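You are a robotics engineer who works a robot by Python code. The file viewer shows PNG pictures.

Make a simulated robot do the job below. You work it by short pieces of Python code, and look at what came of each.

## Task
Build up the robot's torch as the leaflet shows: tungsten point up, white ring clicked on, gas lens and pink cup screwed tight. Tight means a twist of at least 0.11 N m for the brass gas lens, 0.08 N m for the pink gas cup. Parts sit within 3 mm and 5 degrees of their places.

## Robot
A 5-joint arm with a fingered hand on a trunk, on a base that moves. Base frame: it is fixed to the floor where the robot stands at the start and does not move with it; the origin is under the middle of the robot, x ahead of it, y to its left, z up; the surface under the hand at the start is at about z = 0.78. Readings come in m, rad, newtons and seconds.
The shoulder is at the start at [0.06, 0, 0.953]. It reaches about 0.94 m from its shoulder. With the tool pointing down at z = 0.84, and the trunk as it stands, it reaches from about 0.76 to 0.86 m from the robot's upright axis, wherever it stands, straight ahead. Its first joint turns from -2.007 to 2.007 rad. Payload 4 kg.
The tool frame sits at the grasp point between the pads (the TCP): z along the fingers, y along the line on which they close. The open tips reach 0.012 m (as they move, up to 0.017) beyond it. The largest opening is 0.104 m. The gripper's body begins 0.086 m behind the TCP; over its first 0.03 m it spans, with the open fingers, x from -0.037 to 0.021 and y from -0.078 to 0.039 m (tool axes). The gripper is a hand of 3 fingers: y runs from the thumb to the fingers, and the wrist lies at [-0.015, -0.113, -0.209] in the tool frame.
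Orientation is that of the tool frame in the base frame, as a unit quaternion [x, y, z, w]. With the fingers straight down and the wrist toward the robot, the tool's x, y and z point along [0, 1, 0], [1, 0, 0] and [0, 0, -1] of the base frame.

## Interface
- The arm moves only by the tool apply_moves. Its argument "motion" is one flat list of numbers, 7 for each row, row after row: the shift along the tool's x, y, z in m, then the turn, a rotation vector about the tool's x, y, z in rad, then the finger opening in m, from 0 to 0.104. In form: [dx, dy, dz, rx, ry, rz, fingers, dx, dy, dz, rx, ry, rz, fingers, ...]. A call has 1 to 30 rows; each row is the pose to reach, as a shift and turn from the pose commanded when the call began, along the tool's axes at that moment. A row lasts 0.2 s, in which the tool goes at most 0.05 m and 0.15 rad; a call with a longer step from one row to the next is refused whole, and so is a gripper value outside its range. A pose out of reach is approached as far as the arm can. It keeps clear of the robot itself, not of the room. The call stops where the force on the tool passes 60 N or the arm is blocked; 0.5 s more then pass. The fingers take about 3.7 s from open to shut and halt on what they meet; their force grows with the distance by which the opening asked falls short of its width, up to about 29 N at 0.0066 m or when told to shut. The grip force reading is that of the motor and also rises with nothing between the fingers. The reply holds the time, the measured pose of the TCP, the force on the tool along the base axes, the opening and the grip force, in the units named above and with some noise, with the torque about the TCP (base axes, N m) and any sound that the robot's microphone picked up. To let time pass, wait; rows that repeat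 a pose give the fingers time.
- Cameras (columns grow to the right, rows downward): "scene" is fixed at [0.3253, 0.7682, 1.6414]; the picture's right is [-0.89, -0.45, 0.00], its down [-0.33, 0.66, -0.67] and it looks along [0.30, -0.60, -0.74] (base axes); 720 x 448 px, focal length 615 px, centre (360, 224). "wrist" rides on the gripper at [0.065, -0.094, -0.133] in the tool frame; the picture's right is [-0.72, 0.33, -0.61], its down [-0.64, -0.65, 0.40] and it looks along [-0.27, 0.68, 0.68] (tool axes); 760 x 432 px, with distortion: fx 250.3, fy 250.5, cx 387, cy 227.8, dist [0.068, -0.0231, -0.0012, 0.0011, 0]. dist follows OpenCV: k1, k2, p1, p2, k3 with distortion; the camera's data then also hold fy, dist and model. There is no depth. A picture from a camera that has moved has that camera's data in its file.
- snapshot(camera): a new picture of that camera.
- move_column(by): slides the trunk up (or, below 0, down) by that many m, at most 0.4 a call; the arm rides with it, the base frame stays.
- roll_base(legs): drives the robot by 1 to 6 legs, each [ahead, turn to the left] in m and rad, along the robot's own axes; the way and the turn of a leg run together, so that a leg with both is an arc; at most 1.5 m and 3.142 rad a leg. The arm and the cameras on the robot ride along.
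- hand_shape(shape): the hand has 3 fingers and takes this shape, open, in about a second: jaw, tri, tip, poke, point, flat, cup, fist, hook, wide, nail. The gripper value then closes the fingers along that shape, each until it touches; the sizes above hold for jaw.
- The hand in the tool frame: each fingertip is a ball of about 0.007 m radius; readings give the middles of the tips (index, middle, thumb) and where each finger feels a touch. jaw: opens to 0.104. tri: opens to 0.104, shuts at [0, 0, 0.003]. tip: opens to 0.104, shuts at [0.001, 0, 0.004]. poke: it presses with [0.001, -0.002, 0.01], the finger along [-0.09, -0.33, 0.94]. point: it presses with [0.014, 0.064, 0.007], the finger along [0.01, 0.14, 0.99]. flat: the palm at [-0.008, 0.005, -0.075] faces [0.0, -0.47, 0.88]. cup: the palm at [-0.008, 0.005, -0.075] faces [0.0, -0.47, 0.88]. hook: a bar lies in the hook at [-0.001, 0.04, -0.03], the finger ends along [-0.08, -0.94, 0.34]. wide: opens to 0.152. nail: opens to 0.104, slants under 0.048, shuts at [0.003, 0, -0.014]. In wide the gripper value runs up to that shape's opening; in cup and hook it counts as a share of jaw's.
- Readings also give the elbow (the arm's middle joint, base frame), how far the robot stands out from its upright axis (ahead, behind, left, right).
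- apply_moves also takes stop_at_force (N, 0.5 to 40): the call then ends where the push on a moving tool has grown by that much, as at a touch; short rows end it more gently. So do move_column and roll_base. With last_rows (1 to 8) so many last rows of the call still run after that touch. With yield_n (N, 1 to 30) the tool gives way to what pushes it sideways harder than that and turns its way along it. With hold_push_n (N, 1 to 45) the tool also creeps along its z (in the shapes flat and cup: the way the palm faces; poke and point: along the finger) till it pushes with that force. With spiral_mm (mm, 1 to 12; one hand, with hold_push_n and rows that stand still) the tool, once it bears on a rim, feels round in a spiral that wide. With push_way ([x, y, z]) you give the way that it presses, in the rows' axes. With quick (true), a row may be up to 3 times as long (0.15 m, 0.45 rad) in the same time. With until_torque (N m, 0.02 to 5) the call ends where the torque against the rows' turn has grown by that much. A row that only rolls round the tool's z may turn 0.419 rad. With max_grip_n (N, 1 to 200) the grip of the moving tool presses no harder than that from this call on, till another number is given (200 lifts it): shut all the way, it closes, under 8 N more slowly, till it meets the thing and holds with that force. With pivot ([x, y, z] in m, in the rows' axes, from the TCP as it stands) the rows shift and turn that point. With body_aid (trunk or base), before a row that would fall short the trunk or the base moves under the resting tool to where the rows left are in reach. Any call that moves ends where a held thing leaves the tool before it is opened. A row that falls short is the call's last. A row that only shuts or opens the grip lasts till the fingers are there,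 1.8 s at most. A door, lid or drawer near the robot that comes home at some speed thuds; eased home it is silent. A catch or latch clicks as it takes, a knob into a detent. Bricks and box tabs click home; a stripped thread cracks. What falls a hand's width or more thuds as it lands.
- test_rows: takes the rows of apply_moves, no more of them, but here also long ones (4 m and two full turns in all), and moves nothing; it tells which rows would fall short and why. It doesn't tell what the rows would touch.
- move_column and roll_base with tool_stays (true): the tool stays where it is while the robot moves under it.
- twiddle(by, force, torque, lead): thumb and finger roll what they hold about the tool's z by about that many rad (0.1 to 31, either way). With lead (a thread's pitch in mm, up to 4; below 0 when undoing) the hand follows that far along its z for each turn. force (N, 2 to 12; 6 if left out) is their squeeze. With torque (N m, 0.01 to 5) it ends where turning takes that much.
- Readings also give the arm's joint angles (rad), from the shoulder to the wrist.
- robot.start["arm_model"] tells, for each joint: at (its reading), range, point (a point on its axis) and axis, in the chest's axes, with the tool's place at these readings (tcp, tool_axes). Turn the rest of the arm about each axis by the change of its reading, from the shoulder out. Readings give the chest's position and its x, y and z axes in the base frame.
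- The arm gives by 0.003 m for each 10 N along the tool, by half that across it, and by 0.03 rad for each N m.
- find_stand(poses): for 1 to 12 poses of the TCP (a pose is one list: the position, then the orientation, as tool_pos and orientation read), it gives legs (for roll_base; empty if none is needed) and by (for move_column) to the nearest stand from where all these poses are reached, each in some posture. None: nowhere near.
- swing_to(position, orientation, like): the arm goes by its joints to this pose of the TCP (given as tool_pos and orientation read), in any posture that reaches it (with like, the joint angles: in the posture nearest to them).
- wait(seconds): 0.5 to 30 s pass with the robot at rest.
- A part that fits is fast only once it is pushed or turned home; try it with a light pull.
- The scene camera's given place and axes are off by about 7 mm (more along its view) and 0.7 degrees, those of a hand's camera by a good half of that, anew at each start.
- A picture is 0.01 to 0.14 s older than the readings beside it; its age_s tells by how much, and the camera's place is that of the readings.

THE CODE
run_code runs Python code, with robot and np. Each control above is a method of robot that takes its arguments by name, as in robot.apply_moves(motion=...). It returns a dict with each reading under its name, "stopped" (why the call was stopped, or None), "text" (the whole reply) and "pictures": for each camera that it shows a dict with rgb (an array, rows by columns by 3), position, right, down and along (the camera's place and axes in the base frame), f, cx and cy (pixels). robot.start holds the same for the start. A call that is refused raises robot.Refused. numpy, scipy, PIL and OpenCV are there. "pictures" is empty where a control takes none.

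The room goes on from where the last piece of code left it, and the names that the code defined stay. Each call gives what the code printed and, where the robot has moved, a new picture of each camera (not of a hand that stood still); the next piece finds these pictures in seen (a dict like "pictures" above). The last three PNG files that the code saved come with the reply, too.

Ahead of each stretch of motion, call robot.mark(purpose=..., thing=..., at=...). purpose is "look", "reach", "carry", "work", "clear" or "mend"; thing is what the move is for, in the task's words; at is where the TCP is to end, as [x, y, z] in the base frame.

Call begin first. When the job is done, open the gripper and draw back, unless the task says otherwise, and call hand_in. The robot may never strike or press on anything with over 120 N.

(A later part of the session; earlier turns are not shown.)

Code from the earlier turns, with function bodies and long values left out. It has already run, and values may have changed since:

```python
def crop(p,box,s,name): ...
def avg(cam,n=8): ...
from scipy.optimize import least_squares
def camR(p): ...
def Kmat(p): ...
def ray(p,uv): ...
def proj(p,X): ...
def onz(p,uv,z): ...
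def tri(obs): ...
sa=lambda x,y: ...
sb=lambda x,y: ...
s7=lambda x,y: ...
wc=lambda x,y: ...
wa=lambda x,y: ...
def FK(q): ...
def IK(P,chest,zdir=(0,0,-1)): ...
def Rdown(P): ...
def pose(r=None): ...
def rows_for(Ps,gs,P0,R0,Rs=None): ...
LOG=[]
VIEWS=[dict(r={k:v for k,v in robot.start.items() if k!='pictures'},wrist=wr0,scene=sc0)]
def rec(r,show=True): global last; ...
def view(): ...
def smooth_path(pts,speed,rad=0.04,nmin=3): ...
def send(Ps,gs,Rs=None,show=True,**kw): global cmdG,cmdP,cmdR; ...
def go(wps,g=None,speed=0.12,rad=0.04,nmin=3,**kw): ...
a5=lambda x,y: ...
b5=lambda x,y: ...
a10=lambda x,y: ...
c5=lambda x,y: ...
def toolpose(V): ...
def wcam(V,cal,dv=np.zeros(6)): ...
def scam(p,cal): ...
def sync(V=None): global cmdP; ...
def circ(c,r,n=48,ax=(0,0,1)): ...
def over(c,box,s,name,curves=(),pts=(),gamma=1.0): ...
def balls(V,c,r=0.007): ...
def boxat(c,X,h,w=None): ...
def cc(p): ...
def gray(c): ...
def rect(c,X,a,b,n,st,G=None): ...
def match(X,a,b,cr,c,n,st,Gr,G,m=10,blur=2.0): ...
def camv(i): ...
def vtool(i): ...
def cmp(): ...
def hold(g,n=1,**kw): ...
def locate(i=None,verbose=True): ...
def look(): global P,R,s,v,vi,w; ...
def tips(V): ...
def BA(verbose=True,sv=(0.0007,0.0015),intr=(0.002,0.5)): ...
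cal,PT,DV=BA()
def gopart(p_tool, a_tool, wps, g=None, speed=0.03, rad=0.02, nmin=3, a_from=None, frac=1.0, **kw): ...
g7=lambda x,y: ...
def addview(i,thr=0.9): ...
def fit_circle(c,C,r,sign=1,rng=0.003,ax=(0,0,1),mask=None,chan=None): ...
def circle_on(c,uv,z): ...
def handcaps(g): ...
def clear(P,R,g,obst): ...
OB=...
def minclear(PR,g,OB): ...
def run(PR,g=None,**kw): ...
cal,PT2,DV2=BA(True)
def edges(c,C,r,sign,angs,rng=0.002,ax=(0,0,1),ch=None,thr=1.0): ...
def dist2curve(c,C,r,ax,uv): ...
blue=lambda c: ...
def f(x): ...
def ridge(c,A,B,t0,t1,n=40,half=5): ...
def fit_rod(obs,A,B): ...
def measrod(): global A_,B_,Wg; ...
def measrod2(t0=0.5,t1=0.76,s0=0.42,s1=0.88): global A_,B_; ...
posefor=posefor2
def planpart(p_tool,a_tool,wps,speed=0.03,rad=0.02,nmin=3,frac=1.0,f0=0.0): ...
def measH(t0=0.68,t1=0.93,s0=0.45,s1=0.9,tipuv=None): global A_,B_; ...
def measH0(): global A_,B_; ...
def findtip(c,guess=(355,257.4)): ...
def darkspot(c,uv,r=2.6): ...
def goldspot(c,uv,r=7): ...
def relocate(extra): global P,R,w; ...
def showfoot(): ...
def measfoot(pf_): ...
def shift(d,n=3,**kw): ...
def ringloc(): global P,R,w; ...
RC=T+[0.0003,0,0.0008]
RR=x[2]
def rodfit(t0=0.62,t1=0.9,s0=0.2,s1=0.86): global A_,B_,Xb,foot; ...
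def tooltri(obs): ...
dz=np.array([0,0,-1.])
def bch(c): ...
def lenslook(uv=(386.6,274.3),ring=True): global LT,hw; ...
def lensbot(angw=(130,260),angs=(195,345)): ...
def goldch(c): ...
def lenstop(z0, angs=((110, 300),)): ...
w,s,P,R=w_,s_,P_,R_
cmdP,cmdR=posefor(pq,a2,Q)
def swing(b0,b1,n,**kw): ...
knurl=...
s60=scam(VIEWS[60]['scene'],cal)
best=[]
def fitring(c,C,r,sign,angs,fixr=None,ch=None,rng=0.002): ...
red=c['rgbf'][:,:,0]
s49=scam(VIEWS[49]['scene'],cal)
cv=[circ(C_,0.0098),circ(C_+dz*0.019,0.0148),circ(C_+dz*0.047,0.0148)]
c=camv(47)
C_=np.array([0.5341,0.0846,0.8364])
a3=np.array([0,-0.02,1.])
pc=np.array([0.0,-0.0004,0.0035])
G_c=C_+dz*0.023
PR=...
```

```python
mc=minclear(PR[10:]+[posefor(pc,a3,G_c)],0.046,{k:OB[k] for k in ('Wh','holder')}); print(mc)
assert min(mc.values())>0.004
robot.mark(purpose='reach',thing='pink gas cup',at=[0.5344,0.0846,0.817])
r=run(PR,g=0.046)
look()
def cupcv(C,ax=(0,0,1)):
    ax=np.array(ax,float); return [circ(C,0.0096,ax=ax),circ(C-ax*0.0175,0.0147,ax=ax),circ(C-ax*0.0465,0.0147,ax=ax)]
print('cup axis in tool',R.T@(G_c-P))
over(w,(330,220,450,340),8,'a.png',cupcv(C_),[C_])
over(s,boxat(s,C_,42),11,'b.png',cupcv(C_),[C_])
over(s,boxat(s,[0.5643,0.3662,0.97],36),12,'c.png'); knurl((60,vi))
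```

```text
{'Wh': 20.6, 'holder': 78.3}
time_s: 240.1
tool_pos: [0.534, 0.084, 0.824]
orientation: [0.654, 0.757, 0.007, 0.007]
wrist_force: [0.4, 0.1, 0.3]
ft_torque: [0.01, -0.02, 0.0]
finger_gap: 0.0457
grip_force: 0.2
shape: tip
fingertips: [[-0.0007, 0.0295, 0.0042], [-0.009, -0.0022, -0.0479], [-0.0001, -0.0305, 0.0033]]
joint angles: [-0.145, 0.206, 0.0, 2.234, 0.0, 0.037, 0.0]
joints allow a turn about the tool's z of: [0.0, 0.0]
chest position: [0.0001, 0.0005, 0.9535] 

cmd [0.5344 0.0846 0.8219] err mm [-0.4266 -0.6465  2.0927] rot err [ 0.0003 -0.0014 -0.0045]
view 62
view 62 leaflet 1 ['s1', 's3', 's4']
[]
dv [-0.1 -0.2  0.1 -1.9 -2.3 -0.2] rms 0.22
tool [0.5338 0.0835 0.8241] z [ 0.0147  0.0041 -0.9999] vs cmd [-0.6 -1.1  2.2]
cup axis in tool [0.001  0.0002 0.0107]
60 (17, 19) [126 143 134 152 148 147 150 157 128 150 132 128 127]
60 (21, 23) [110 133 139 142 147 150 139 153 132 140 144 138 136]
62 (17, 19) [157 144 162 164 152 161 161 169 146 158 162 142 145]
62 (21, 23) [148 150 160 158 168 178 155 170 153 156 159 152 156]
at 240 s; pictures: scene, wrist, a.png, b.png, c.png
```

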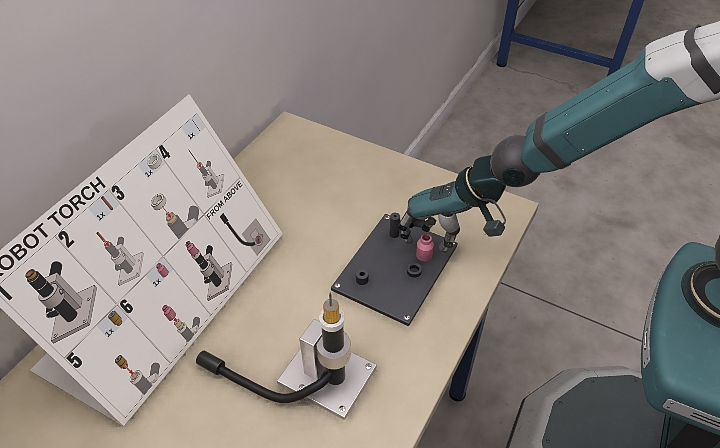

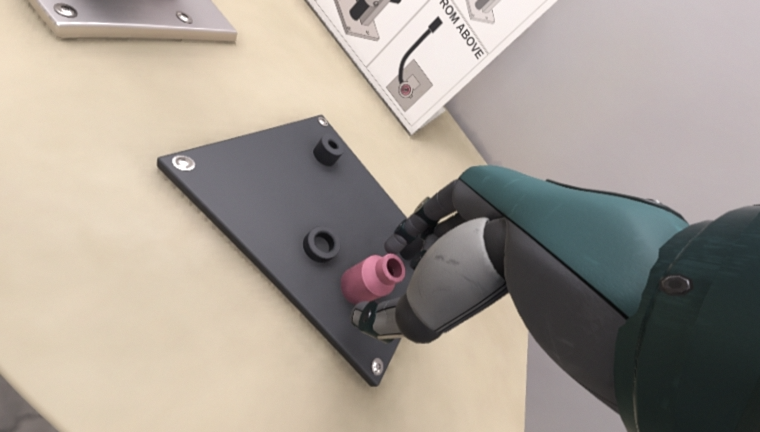

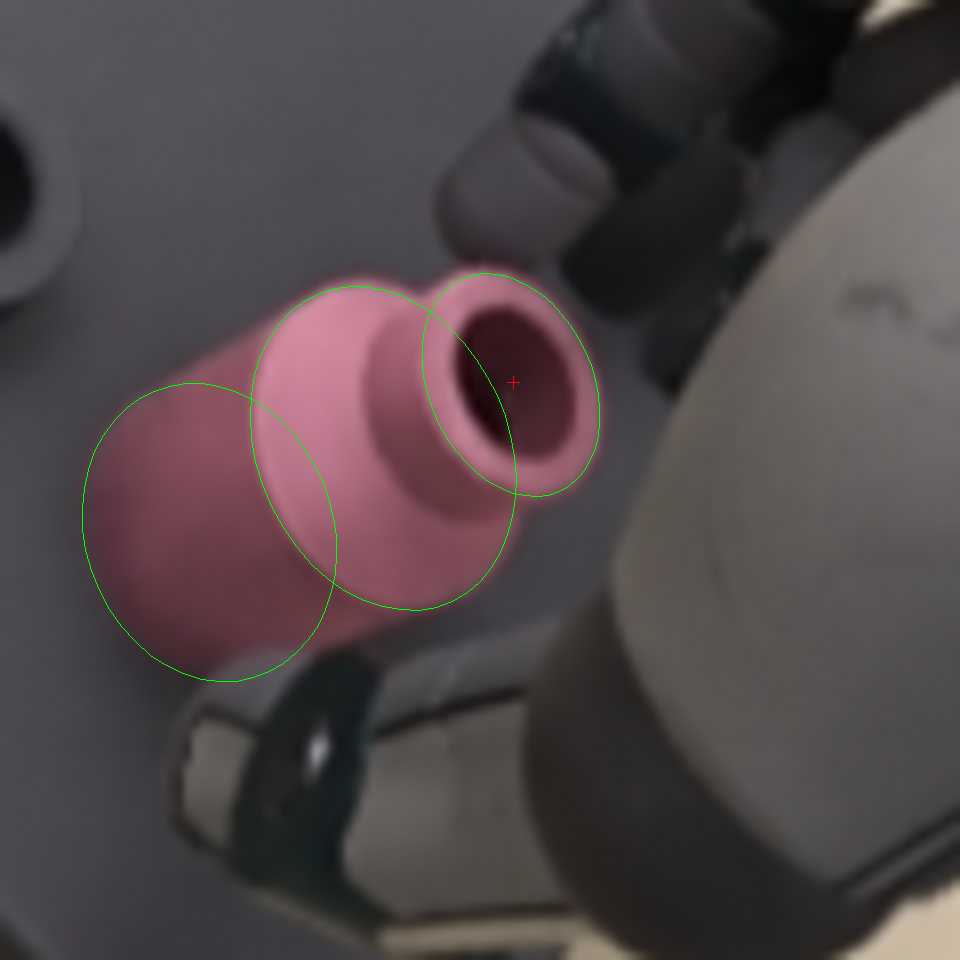

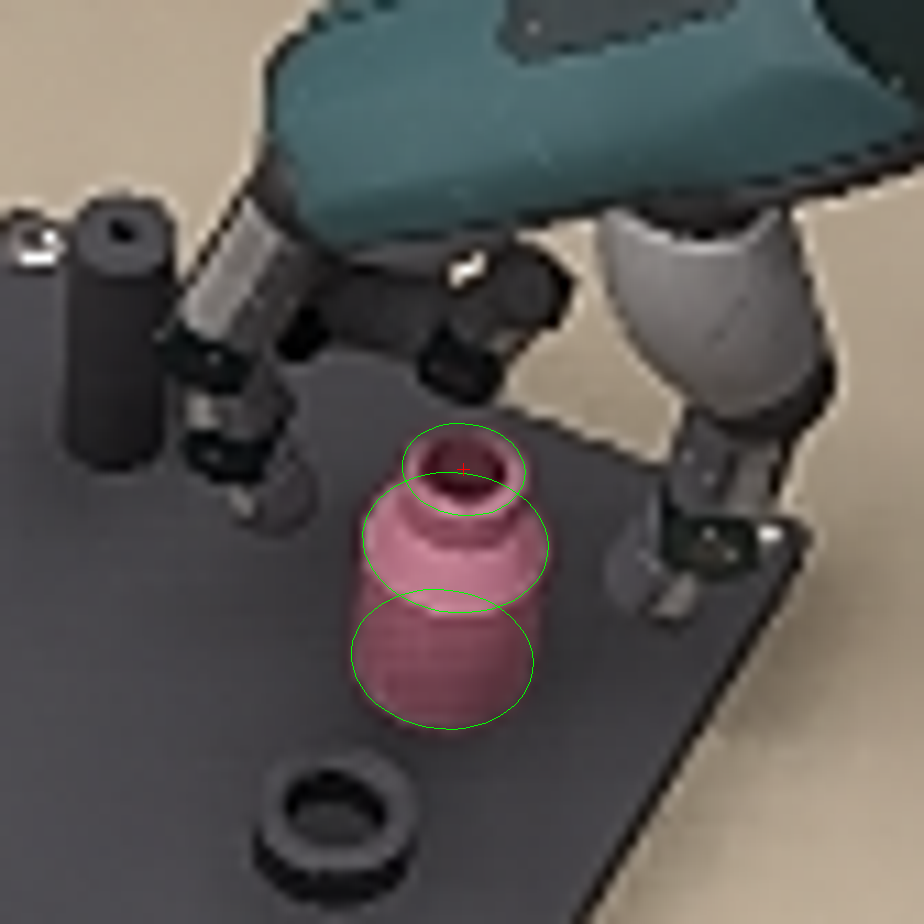

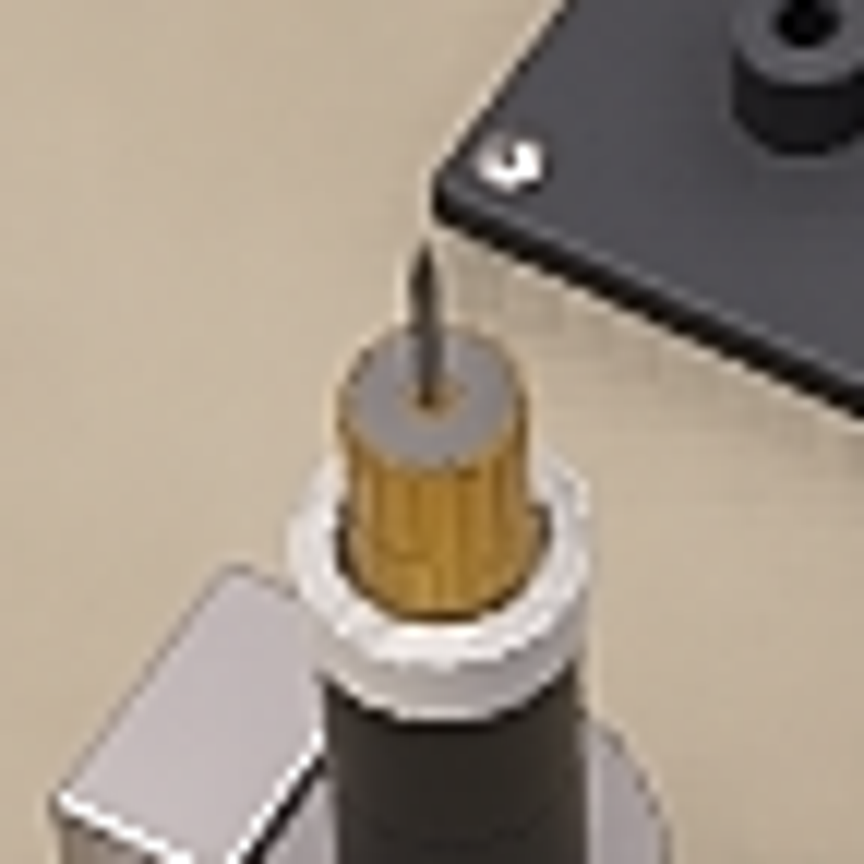

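```python
cmdP=P.copy()
PR=planpart(pc,a3,[G_c],speed=0.004,nmin=3)
r=run(PR,g=0.036,show=False,stop_at_force=3)
print(r['stopped'])
if not r['stopped']: r=hold(0.0,2,max_grip_n=7.5)
look()
print('cup axis in tool',R.T@(G_c-P))
over(w,(330,220,450,340),8,'a.png',cupcv(C_),[C_])
over(s,boxat(s,C_,42),11,'b.png',cupcv(C_),[C_])
```

```text
None
time_s: 243.8
tool_pos: [0.5346, 0.0854, 0.8163]
orientation: [0.654, 0.757, 0.007, 0.006]
wrist_force: [0.6, 0.0, -0.4]
mean force: [0.16, 0.0, -0.22]
ft_torque: [0.01, 0.03, 0.01]
finger_gap: 0.0234
grip_force: 7.1
shape: tip
fingertips: [[0.0003, 0.0169, 0.0042], [-0.0083, -0.0029, -0.0538], [-0.0003, -0.0206, 0.0022]]
touch: [[-0.0005, 0.0128, 0.0033], -, [0.0006, -0.0158, 0.0023]]
joint angles: [-0.147, 0.223, 0.0, 2.236, 0.0, 0.017, 0.002]
joints allow a turn about the tool's z of: [0.0, 0.0]
chest position: [-0.0, 0.0005, 0.9535] 

cmd [0.5344 0.0846 0.8169] err mm [ 0.1734  0.7535 -0.6073] rot err [ 0.0016  0.0002 -0.0045]
view 63
view 63 leaflet 1 ['s1', 's4']
[]
dv [-1.  -0.6  1.2 -0.  -1.2 -0.4] rms 0.11
tool [0.5352 0.0853 0.8164] z [ 0.0179  0.0028 -0.9998] vs cmd [ 0.8  0.6 -0.5]
cup axis in tool [-0.0005 -0.0012  0.003 ]
at 244 s; pictures: scene, wrist, a.png, b.png
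```

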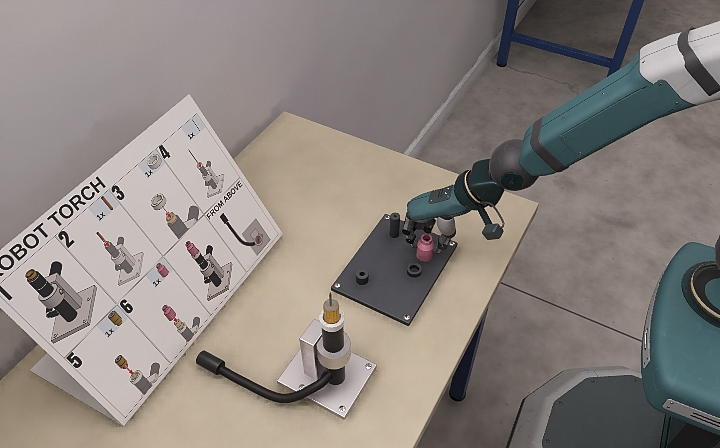

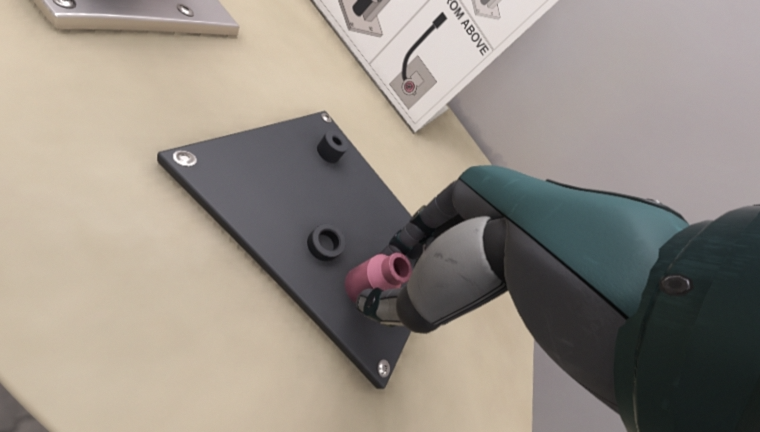

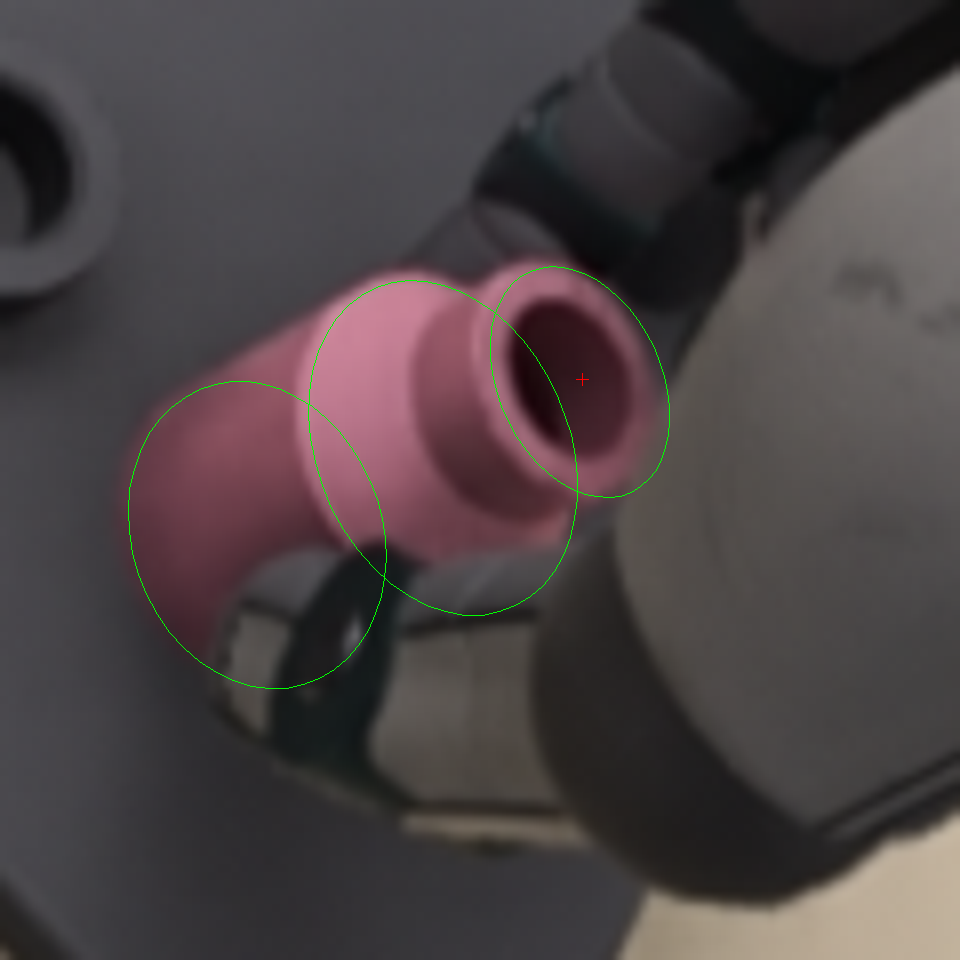

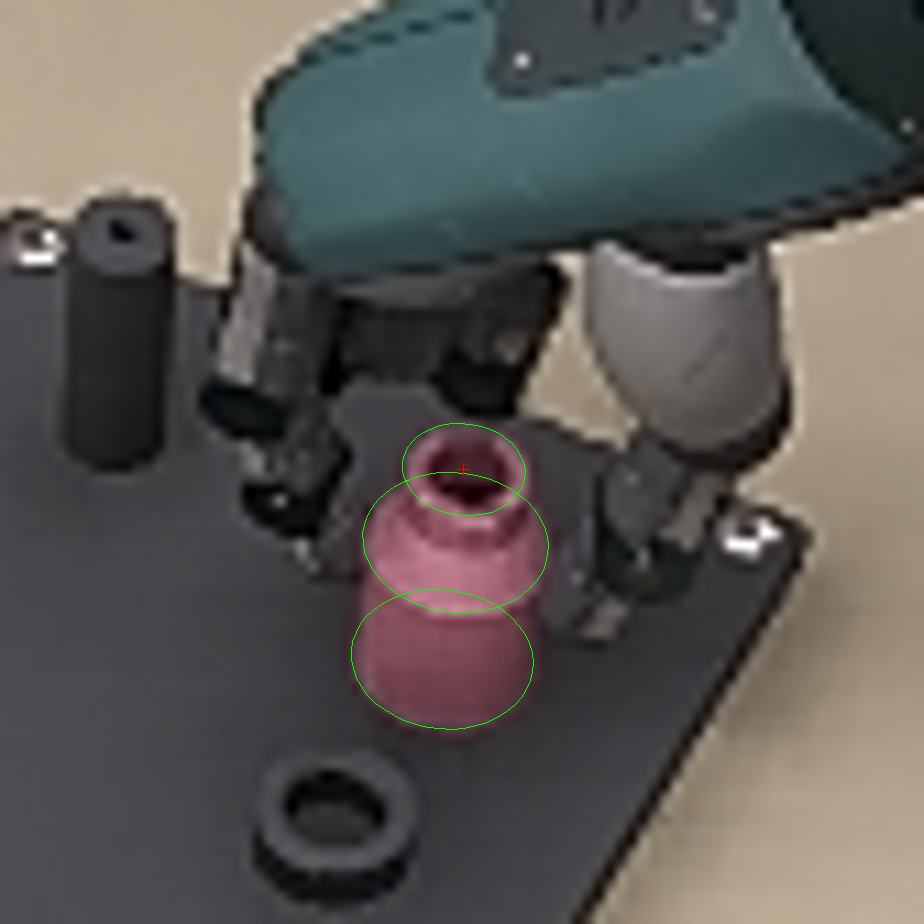

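```python
robot.mark(purpose='carry',thing='pink gas cup',at=[0.5650,0.3668,0.984])
pg=np.array([0.0001,-0.0015,0.003]); X0=cmdP+cmdR@pg
tgt=np.array([0.5643,0.3655,1.043])
PR=planpart(pg,a3,[X0+[0,0,0.06],[0.554,0.27,1.055],tgt+[0,0,0.006],tgt],speed=0.03,rad=0.03)
print(len(PR)); print(np.array([p for p,_ in PR])[[0,1,2,3,4,5,-8,-6,-4,-3,-2,-1]])
r=run(PR)
def pinkch(c):
    a=c['rgbf']; return (a[:,:,0]+a[:,:,2])/2-a[:,:,1]
look(); ringloc()
Ct=P+R@(pg-a3*0.023); print(Ct)
over(w,(300,220,440,340),8,'a.png',cupcv(Ct),[Ct])
over(s,boxat(s,[0.5643,0.3662,1.01],46),10,'b.png',cupcv(Ct),[Ct])
```

```text
30
[[0.5344 0.0846 0.8207]
 [0.5344 0.0846 0.8266]
 [0.5344 0.0846 0.8344]
 [0.5344 0.0846 0.8439]
 [0.5345 0.0851 0.855 ]
 [0.5347 0.0875 0.8674]
 [0.5589 0.3041 1.0559]
 [0.5617 0.3305 1.0543]
 [0.5639 0.351  1.0525]
 [0.5647 0.3586 1.051 ]
 [0.5653 0.3641 1.049 ]
 [0.5655 0.3662 1.046 ]]
time_s: 250.5
tool_pos: [0.5654, 0.3664, 1.0457]
orientation: [0.467, 0.884, 0.01, 0.004]
wrist_force: [-0.2, 1.0, -1.3]
ft_torque: [-0.01, 0.0, 0.01]
finger_gap: 0.0222
grip_force: 7.5
shape: tip
fingertips: [[0.0005, 0.0182, 0.0043], [-0.0079, -0.0018, -0.0582], [-0.0007, -0.0205, 0.0028]]
touch: [[-0.0011, 0.0133, 0.0037], -, [-0.0003, -0.0148, 0.0022]]
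joint angles: [-0.604, 0.346, 0.0, 1.353, 0.0, 0.777, 0.003]
joints allow a turn about the tool's z of: [0.0, 0.0]
chest position: [-0.0, 0.0006, 0.9535] 

cmd [0.5655 0.3662 1.046 ] err mm [-0.1444  0.169  -0.3294] rot err [-0.0014  0.0022  0.0017]
view 64
view 64 leaflet 14 ['s1']
['Lx1', 'Lx2', 'Lx3', 'Lx4', 'Lx5', 'Lx6', 'Lx7']
dv [-0.7  1.2  0.4  0.6  0.5  0.1] rms 0.34
tool [0.5655 0.3667 1.0454] z [ 0.0164  0.0126 -0.9998] vs cmd [-0.1  0.5 -0.6]
ringloc 27 [0.5654 0.3669 1.0453] [-1.   1.   0.5  0.2  1.  -0.2]
[0.5642 0.3661 1.0653]
at 250 s; pictures: scene, wrist, a.png, b.png
```

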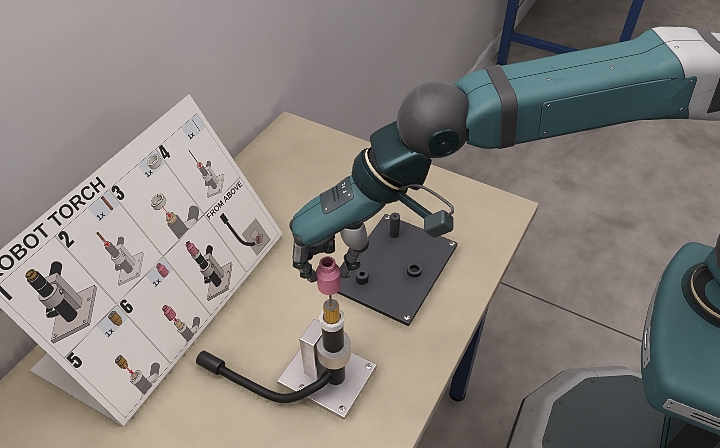

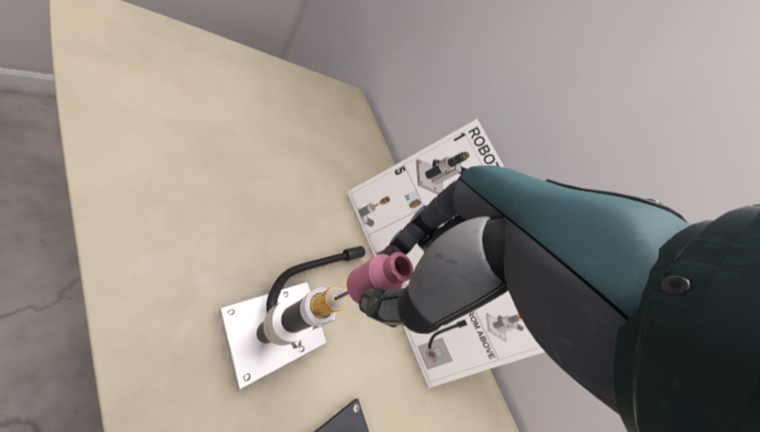

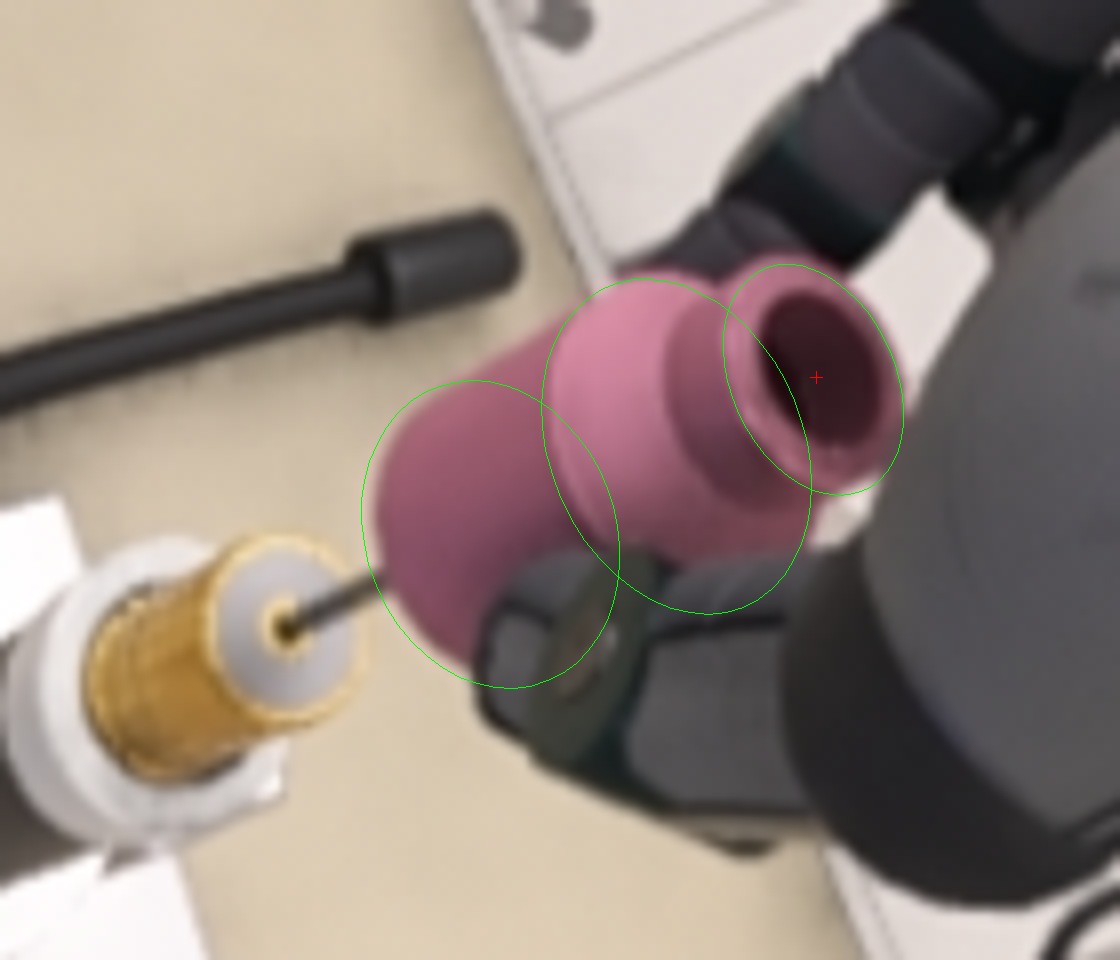

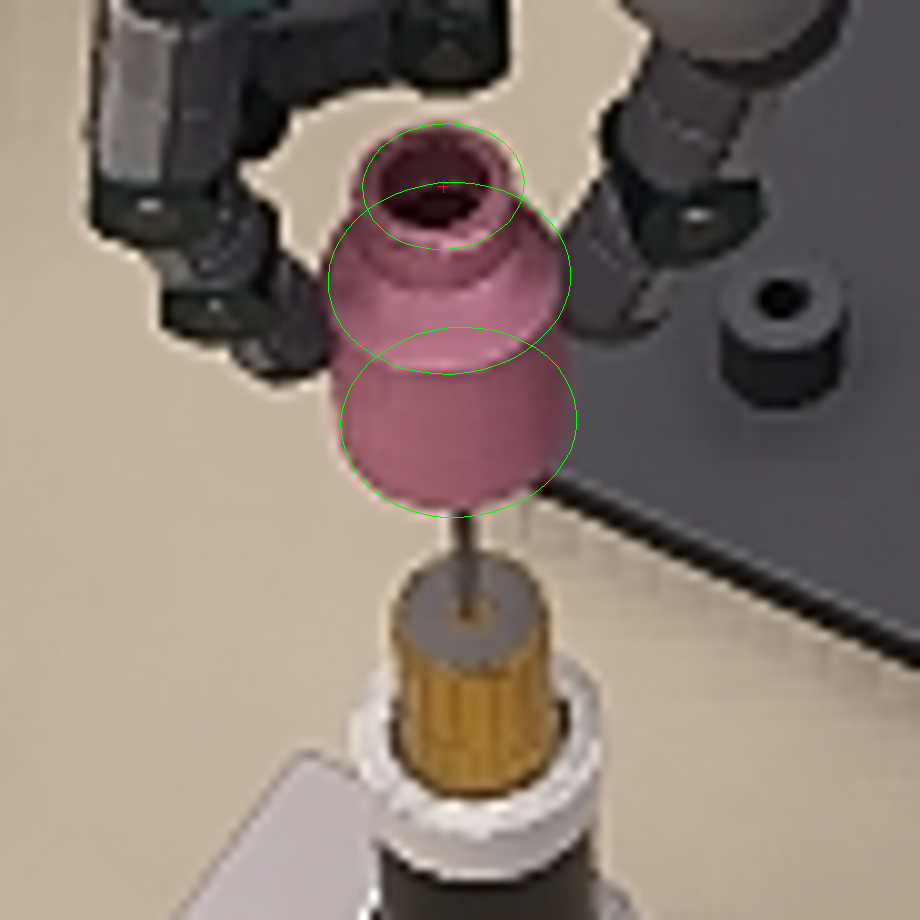

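```python
def cupfit(Ct,angw=(100,245),angs=(185,310)):
    Ct=Ct.copy(); Cb=Ct+dz*0.046; ri=0.0066; rb=0.0145
    for it in range(3):
        ax=(Ct-Cb)/np.linalg.norm(Ct-Cb)
        e1=edges(w,Ct,ri,-1,[(0,360)],rng=0.0018,ax=ax,ch=w['rgbf'][:,:,0],thr=0.5); e2=edges(s,Ct,ri,-1,[(0,360)],rng=0.0018,ax=ax,ch=s['rgbf'][:,:,0],thr=0.5)
        e3=edges(w,Cb,rb,-1,[(angw[0],195),(218,angw[1])],rng=0.002,ax=ax,ch=w['rgbf'][:,:,1],thr=0.6); e4=edges(s,Cb,rb,-1,[(angs[0],258),(285,angs[1])],rng=0.002,ax=ax,ch=s['rgbf'][:,:,1],thr=0.6)
        def f(x):
            a=x[:3]-x[3:6]
            return np.r_[dist2curve(w,x[:3],x[6],a,e1),dist2curve(s,x[:3],x[6],a,e2),dist2curve(w,x[3:6],x[7],a,e3),dist2curve(s,x[3:6],x[7],a,e4),(x[7]-0.0146)/0.0005]
        so=least_squares(f,np.r_[Ct,Cb,ri,rb],x_scale=1e-3,loss='soft_l1',f_scale=0.2); Ct,Cb,ri,rb=so.x[:3],so.x[3:6],so.x[6],so.x[7]
    a=R.T@(Cb-Ct)/np.linalg.norm(Cb-Ct)
    print('top',Ct,'bot',Cb,'len',np.linalg.norm(Ct-Cb).round(4),ri.round(4),rb.round(4),'rms',np.std(so.fun).round(2),[len(e) for e in (e1,e2,e3,e4)]); print('tool: top',R.T@(Ct-P),'bot',R.T@(Cb-P),'axis',a)
    return Ct,Cb,a
def cupshow():
    ax=Ct-Cb; cv=[circ(Ct,0.0066,ax=ax),circ(Cb,0.0145,ax=ax),circ(RC,RR)]
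    over(w,(305,225,435,340),8,'a.png',cv,[Ct,Cb]); over(s,boxat(s,(Ct+RC)/2,44),10,'b.png',cv,[Ct,Cb])
Ct,Cb,ac=cupfit(Ct); LT=lenstop(0.977); cupshow()
```

```text
top [0.5652 0.3666 1.0653] bot [0.5652 0.3657 1.0192] len 0.0461 0.0066 0.0146 rms 0.32 [72, 72, 24, 19]
tool: top [-0.0001  0.0001 -0.02  ] bot [-0.0009 -0.0014  0.0261] axis [-0.0167 -0.0309  0.9994]
lens top [0.5644 0.3663 0.9768] 0.0084 0.24 38 36 tool [ 0.     -0.0026  0.0684]
at 250 s; pictures: a.png, b.png
```

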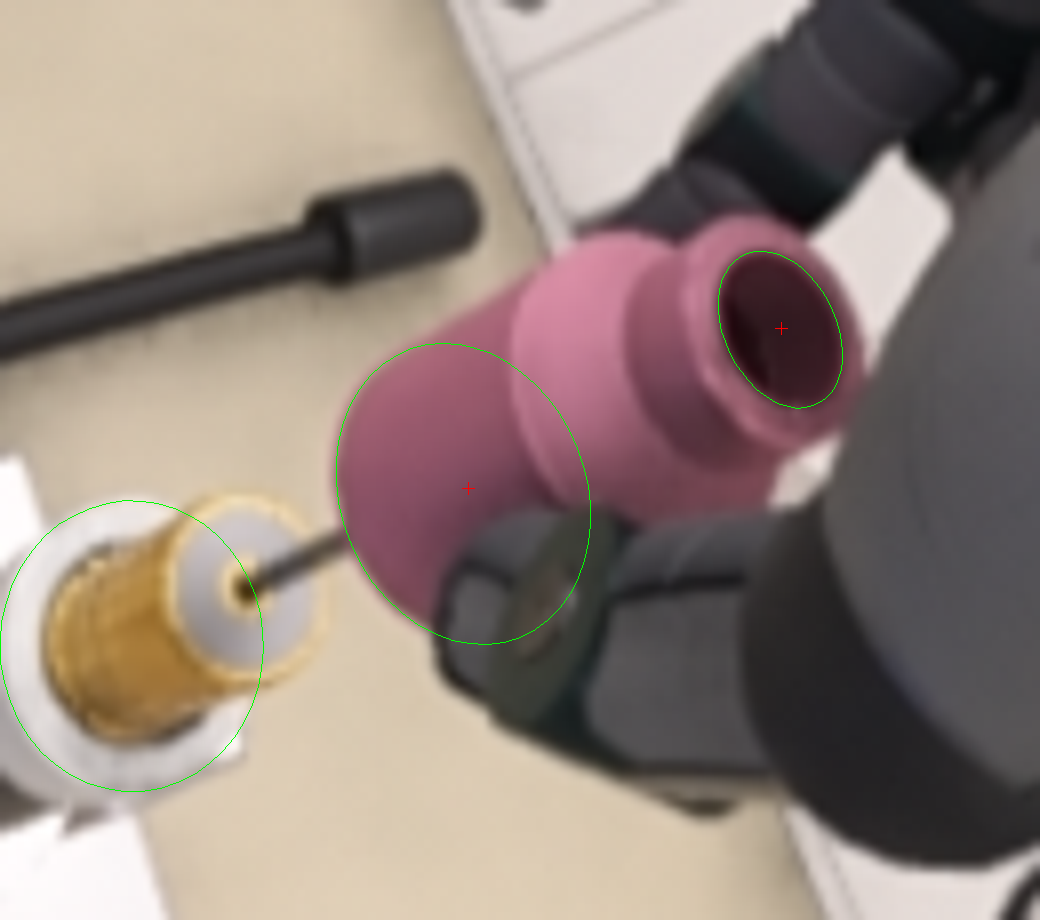

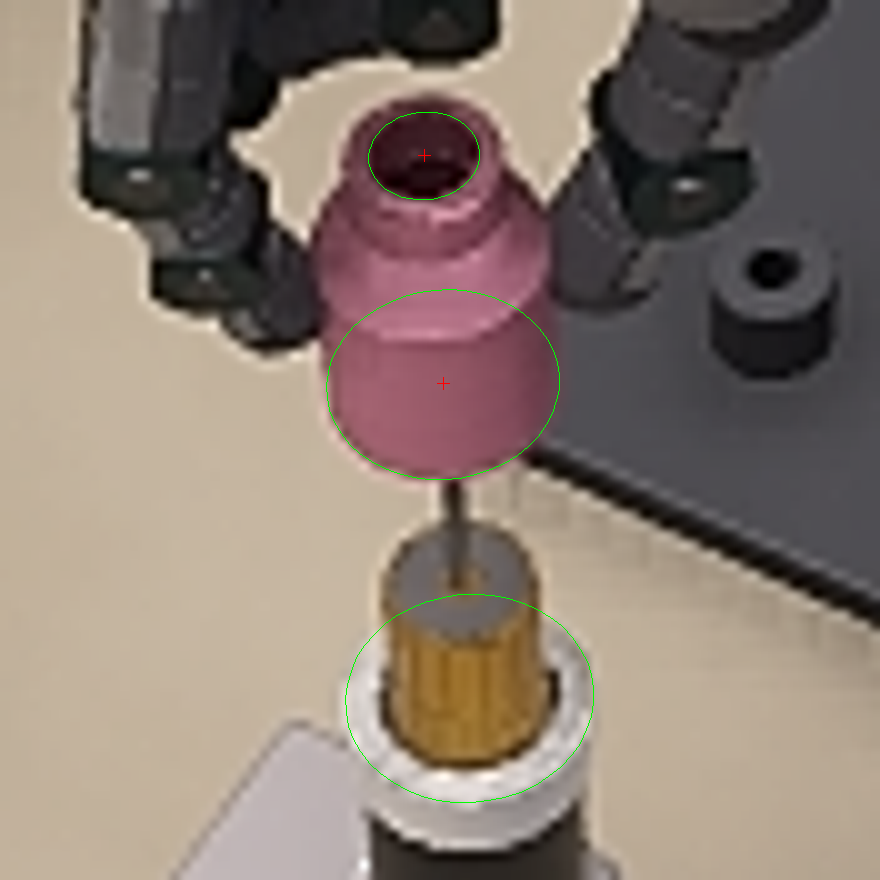

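```python
TXY=np.array([0.5643,0.3662])
pf=R.T@(Cb-P); cmdP=P.copy()
PR=planpart(pf,ac,[np.r_[TXY,1.01],np.r_[TXY,0.981]],speed=0.008,rad=0.003,nmin=4,frac=0.5); print(len(PR))
PR=PR[1::2] if len(PR)%2==0 else PR[::2]
r=run(PR,stop_at_force=2.5)
pt_=np.array([-0.0001,0.0001,-0.02])
look(); ringloc(); Ct,Cb,ac=cupfit(P+R@pt_,angw=(100,245),angs=(185,345)); cupshow()
```

```text
24
time_s: 253.2
tool_pos: [0.5649, 0.3675, 1.0066]
orientation: [0.474, 0.88, 0.018, 0.0]
wrist_force: [-0.7, -0.1, -0.6]
ft_torque: [0.01, 0.02, 0.02]
finger_gap: 0.0222
grip_force: 7.0
shape: tip
fingertips: [[0.0005, 0.0182, 0.0043], [-0.0079, -0.0018, -0.0582], [-0.0007, -0.0205, 0.0028]]
touch: [[-0.0008, 0.0139, 0.0038], -, [-0.0002, -0.0146, 0.0032]]
joint angles: [-0.604, 0.344, 0.0, 1.466, 0.0, 0.653, 0.028]
joints allow a turn about the tool's z of: [0.0, 0.0]
chest position: [0.0001, 0.0006, 0.9535] 

cmd [0.5645 0.3669 1.0072] err mm [ 0.379   0.6132 -0.5691] rot err [-0.0007  0.0004 -0.003 ]
view 65
view 65 leaflet 11 ['s1']
['Lx1', 'Lx2', 'Lx3', 'Lx4', 'Lx5', 'Lx6', 'Lx7']
dv [-0.7  0.6 -0.7 -0.2  0.4 -0.7] rms 0.31
tool [0.5642 0.3672 1.0067] z [ 0.0169  0.0305 -0.9994] vs cmd [-0.3  0.3 -0.5]
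ringloc 29 [0.5641 0.3673 1.0065] [-1.1  0.6 -0.6 -0.2  1.3 -1.1]
top [0.564  0.3667 1.026 ] bot [0.5638 0.3668 0.98  ] len 0.0461 0.0066 0.0146 rms 0.39 [72, 72, 25, 23]
tool: top [-0.0001  0.0003 -0.0196] bot [-0.0007 -0.0013  0.0265] axis [-0.0123 -0.0351  0.9993]
at 253 s; pictures: scene, wrist, a.png, b.png
```

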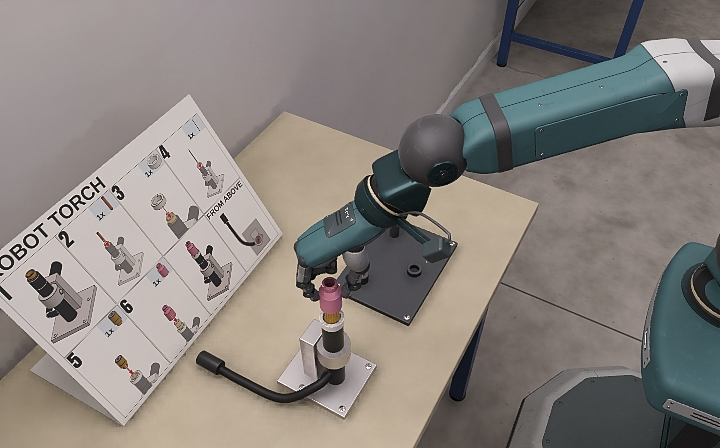

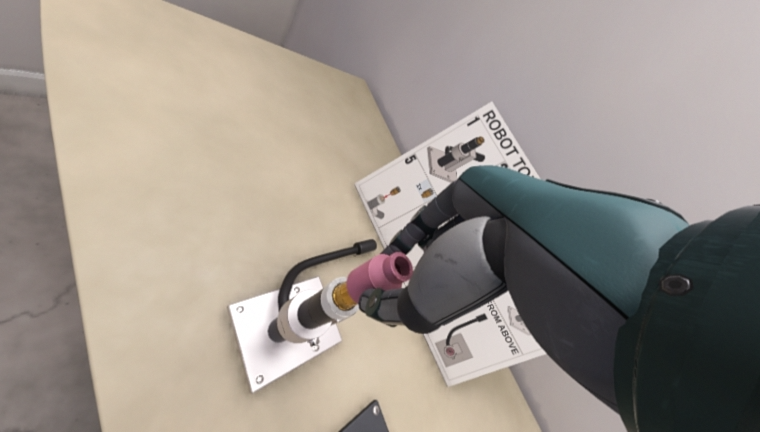

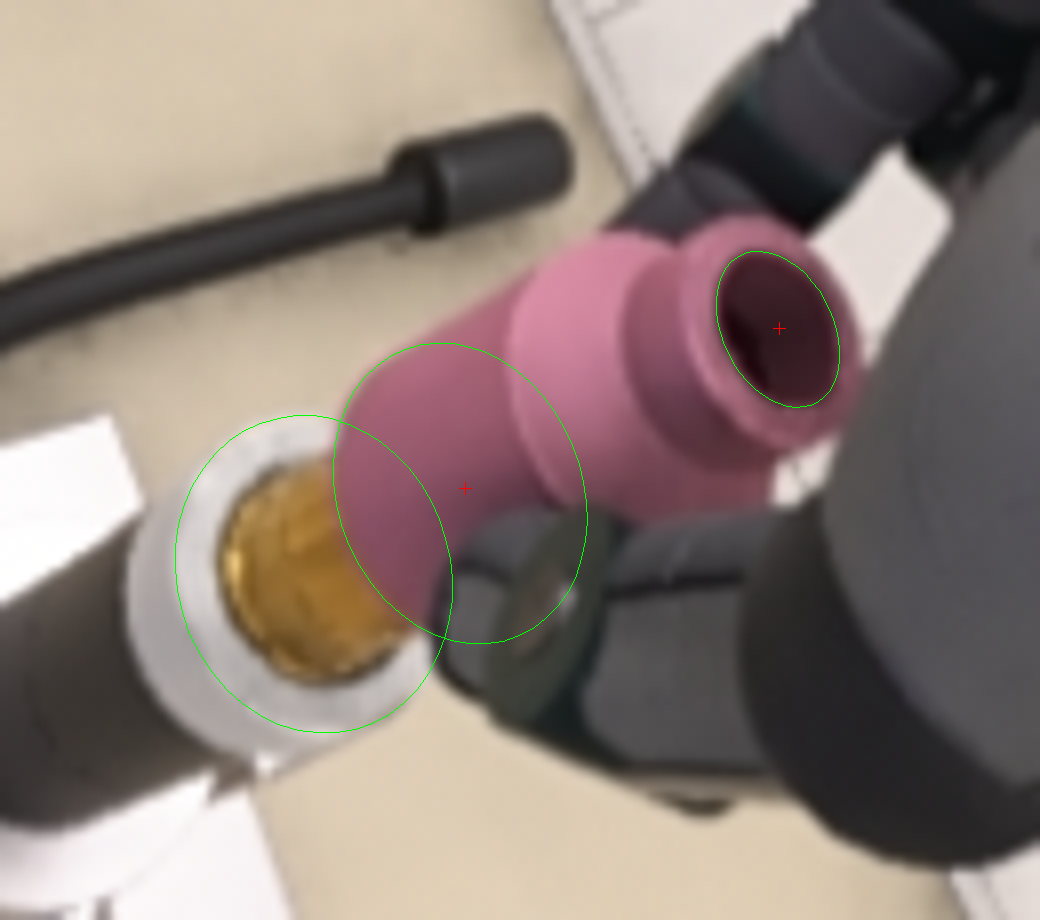

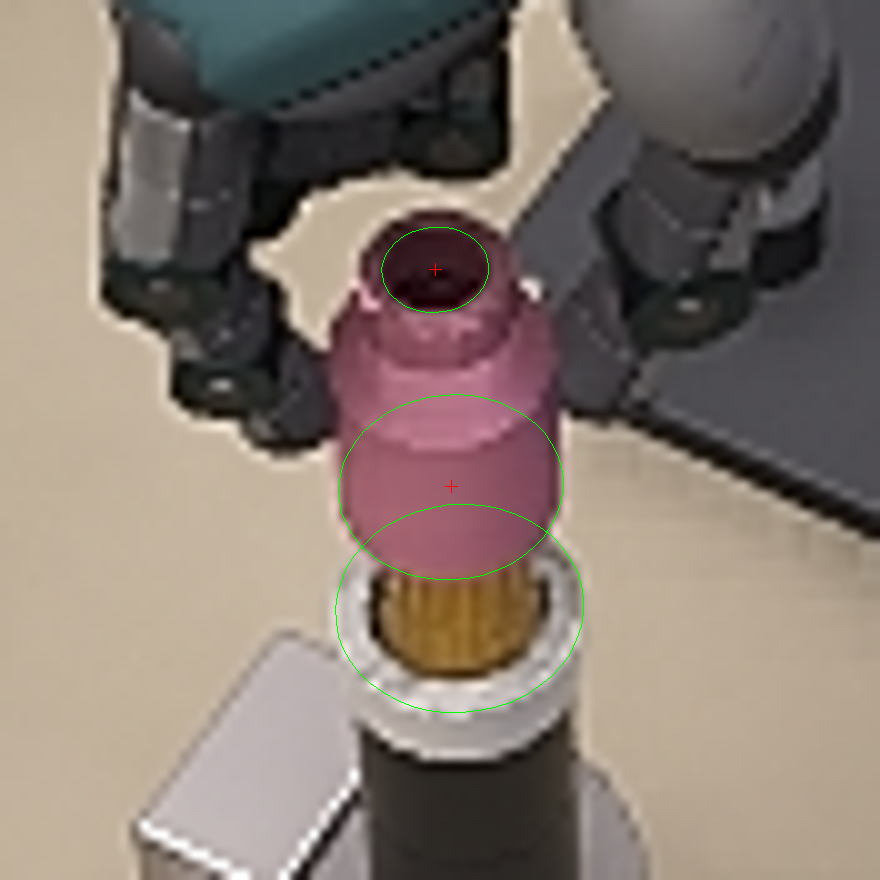

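```python
pf=R.T@(Cb-P); cmdP=P.copy(); ac=np.array([-0.015,-0.033,1.])
PR=planpart(pf,ac,[np.r_[TXY,0.978],np.r_[TXY,0.952]],speed=0.004,rad=0.001,nmin=4,frac=0.3); print(len(PR))
PR=PR[1::2] if len(PR)%2==0 else PR[::2]
r=run(PR,stop_at_force=2.5)
look(); ringloc(); Ct,Cb,ac_=cupfit(P+R@pt_,angw=(100,245),angs=(185,345)); cupshow()
```

```text
30
time_s: 256.6
tool_pos: [0.5656, 0.3673, 0.9844]
orientation: [0.474, 0.88, 0.019, 0.001]
wrist_force: [-0.2, 0.4, 1.4]
ft_torque: [0.0, -0.03, 0.0]
finger_gap: 0.0247
grip_force: 7.3
shape: tip
fingertips: [[0.0005, 0.0182, 0.0043], [-0.0079, -0.0018, -0.0582], [0.0005, -0.0199, 0.0017]]
touch: [[-0.0015, 0.0144, 0.0039], -, [0.0005, -0.0156, 0.0016]]
joint angles: [-0.602, 0.356, 0.0, 1.515, 0.0, 0.592, 0.026]
joints allow a turn about the tool's z of: [0.0, 0.0]
chest position: [-0.0, 0.0006, 0.9535]
stopped in row 14: the force on the tool changed by as much as was asked; the commanded pose now lies on the row's line, as far along as the tool got 

cmd [0.5656 0.3673 0.9844] err mm [0. 0. 0.] rot err [0. 0. 0.]
view 66
view 66 leaflet 10 ['s1']
['Lx1', 'Lx2', 'Lx3', 'Lx4', 'Lx5', 'Lx6', 'Lx7']
dv [-1.  -0.6 -0.   0.2  0.6  0.1] rms 0.2
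tool [0.565  0.3664 0.9838] z [ 0.018   0.0314 -0.9993] vs cmd [-0.6 -0.9 -0.6]
ringloc 22 [0.5649 0.3669 0.9841] [-1.3 -1.4 -0.1 -1.6  1.3 -1. ]
top [0.5644 0.3665 1.0046] bot [0.5653 0.3661 0.9549] len 0.0497 0.0066 0.0147 rms 0.52 [72, 72, 25, 26]
tool: top [ 0.0002 -0.0001 -0.0206] bot [-0.0014 -0.001   0.0291] axis [-0.0306 -0.0185  0.9994]
at 257 s; pictures: scene, wrist, a.png, b.png
```

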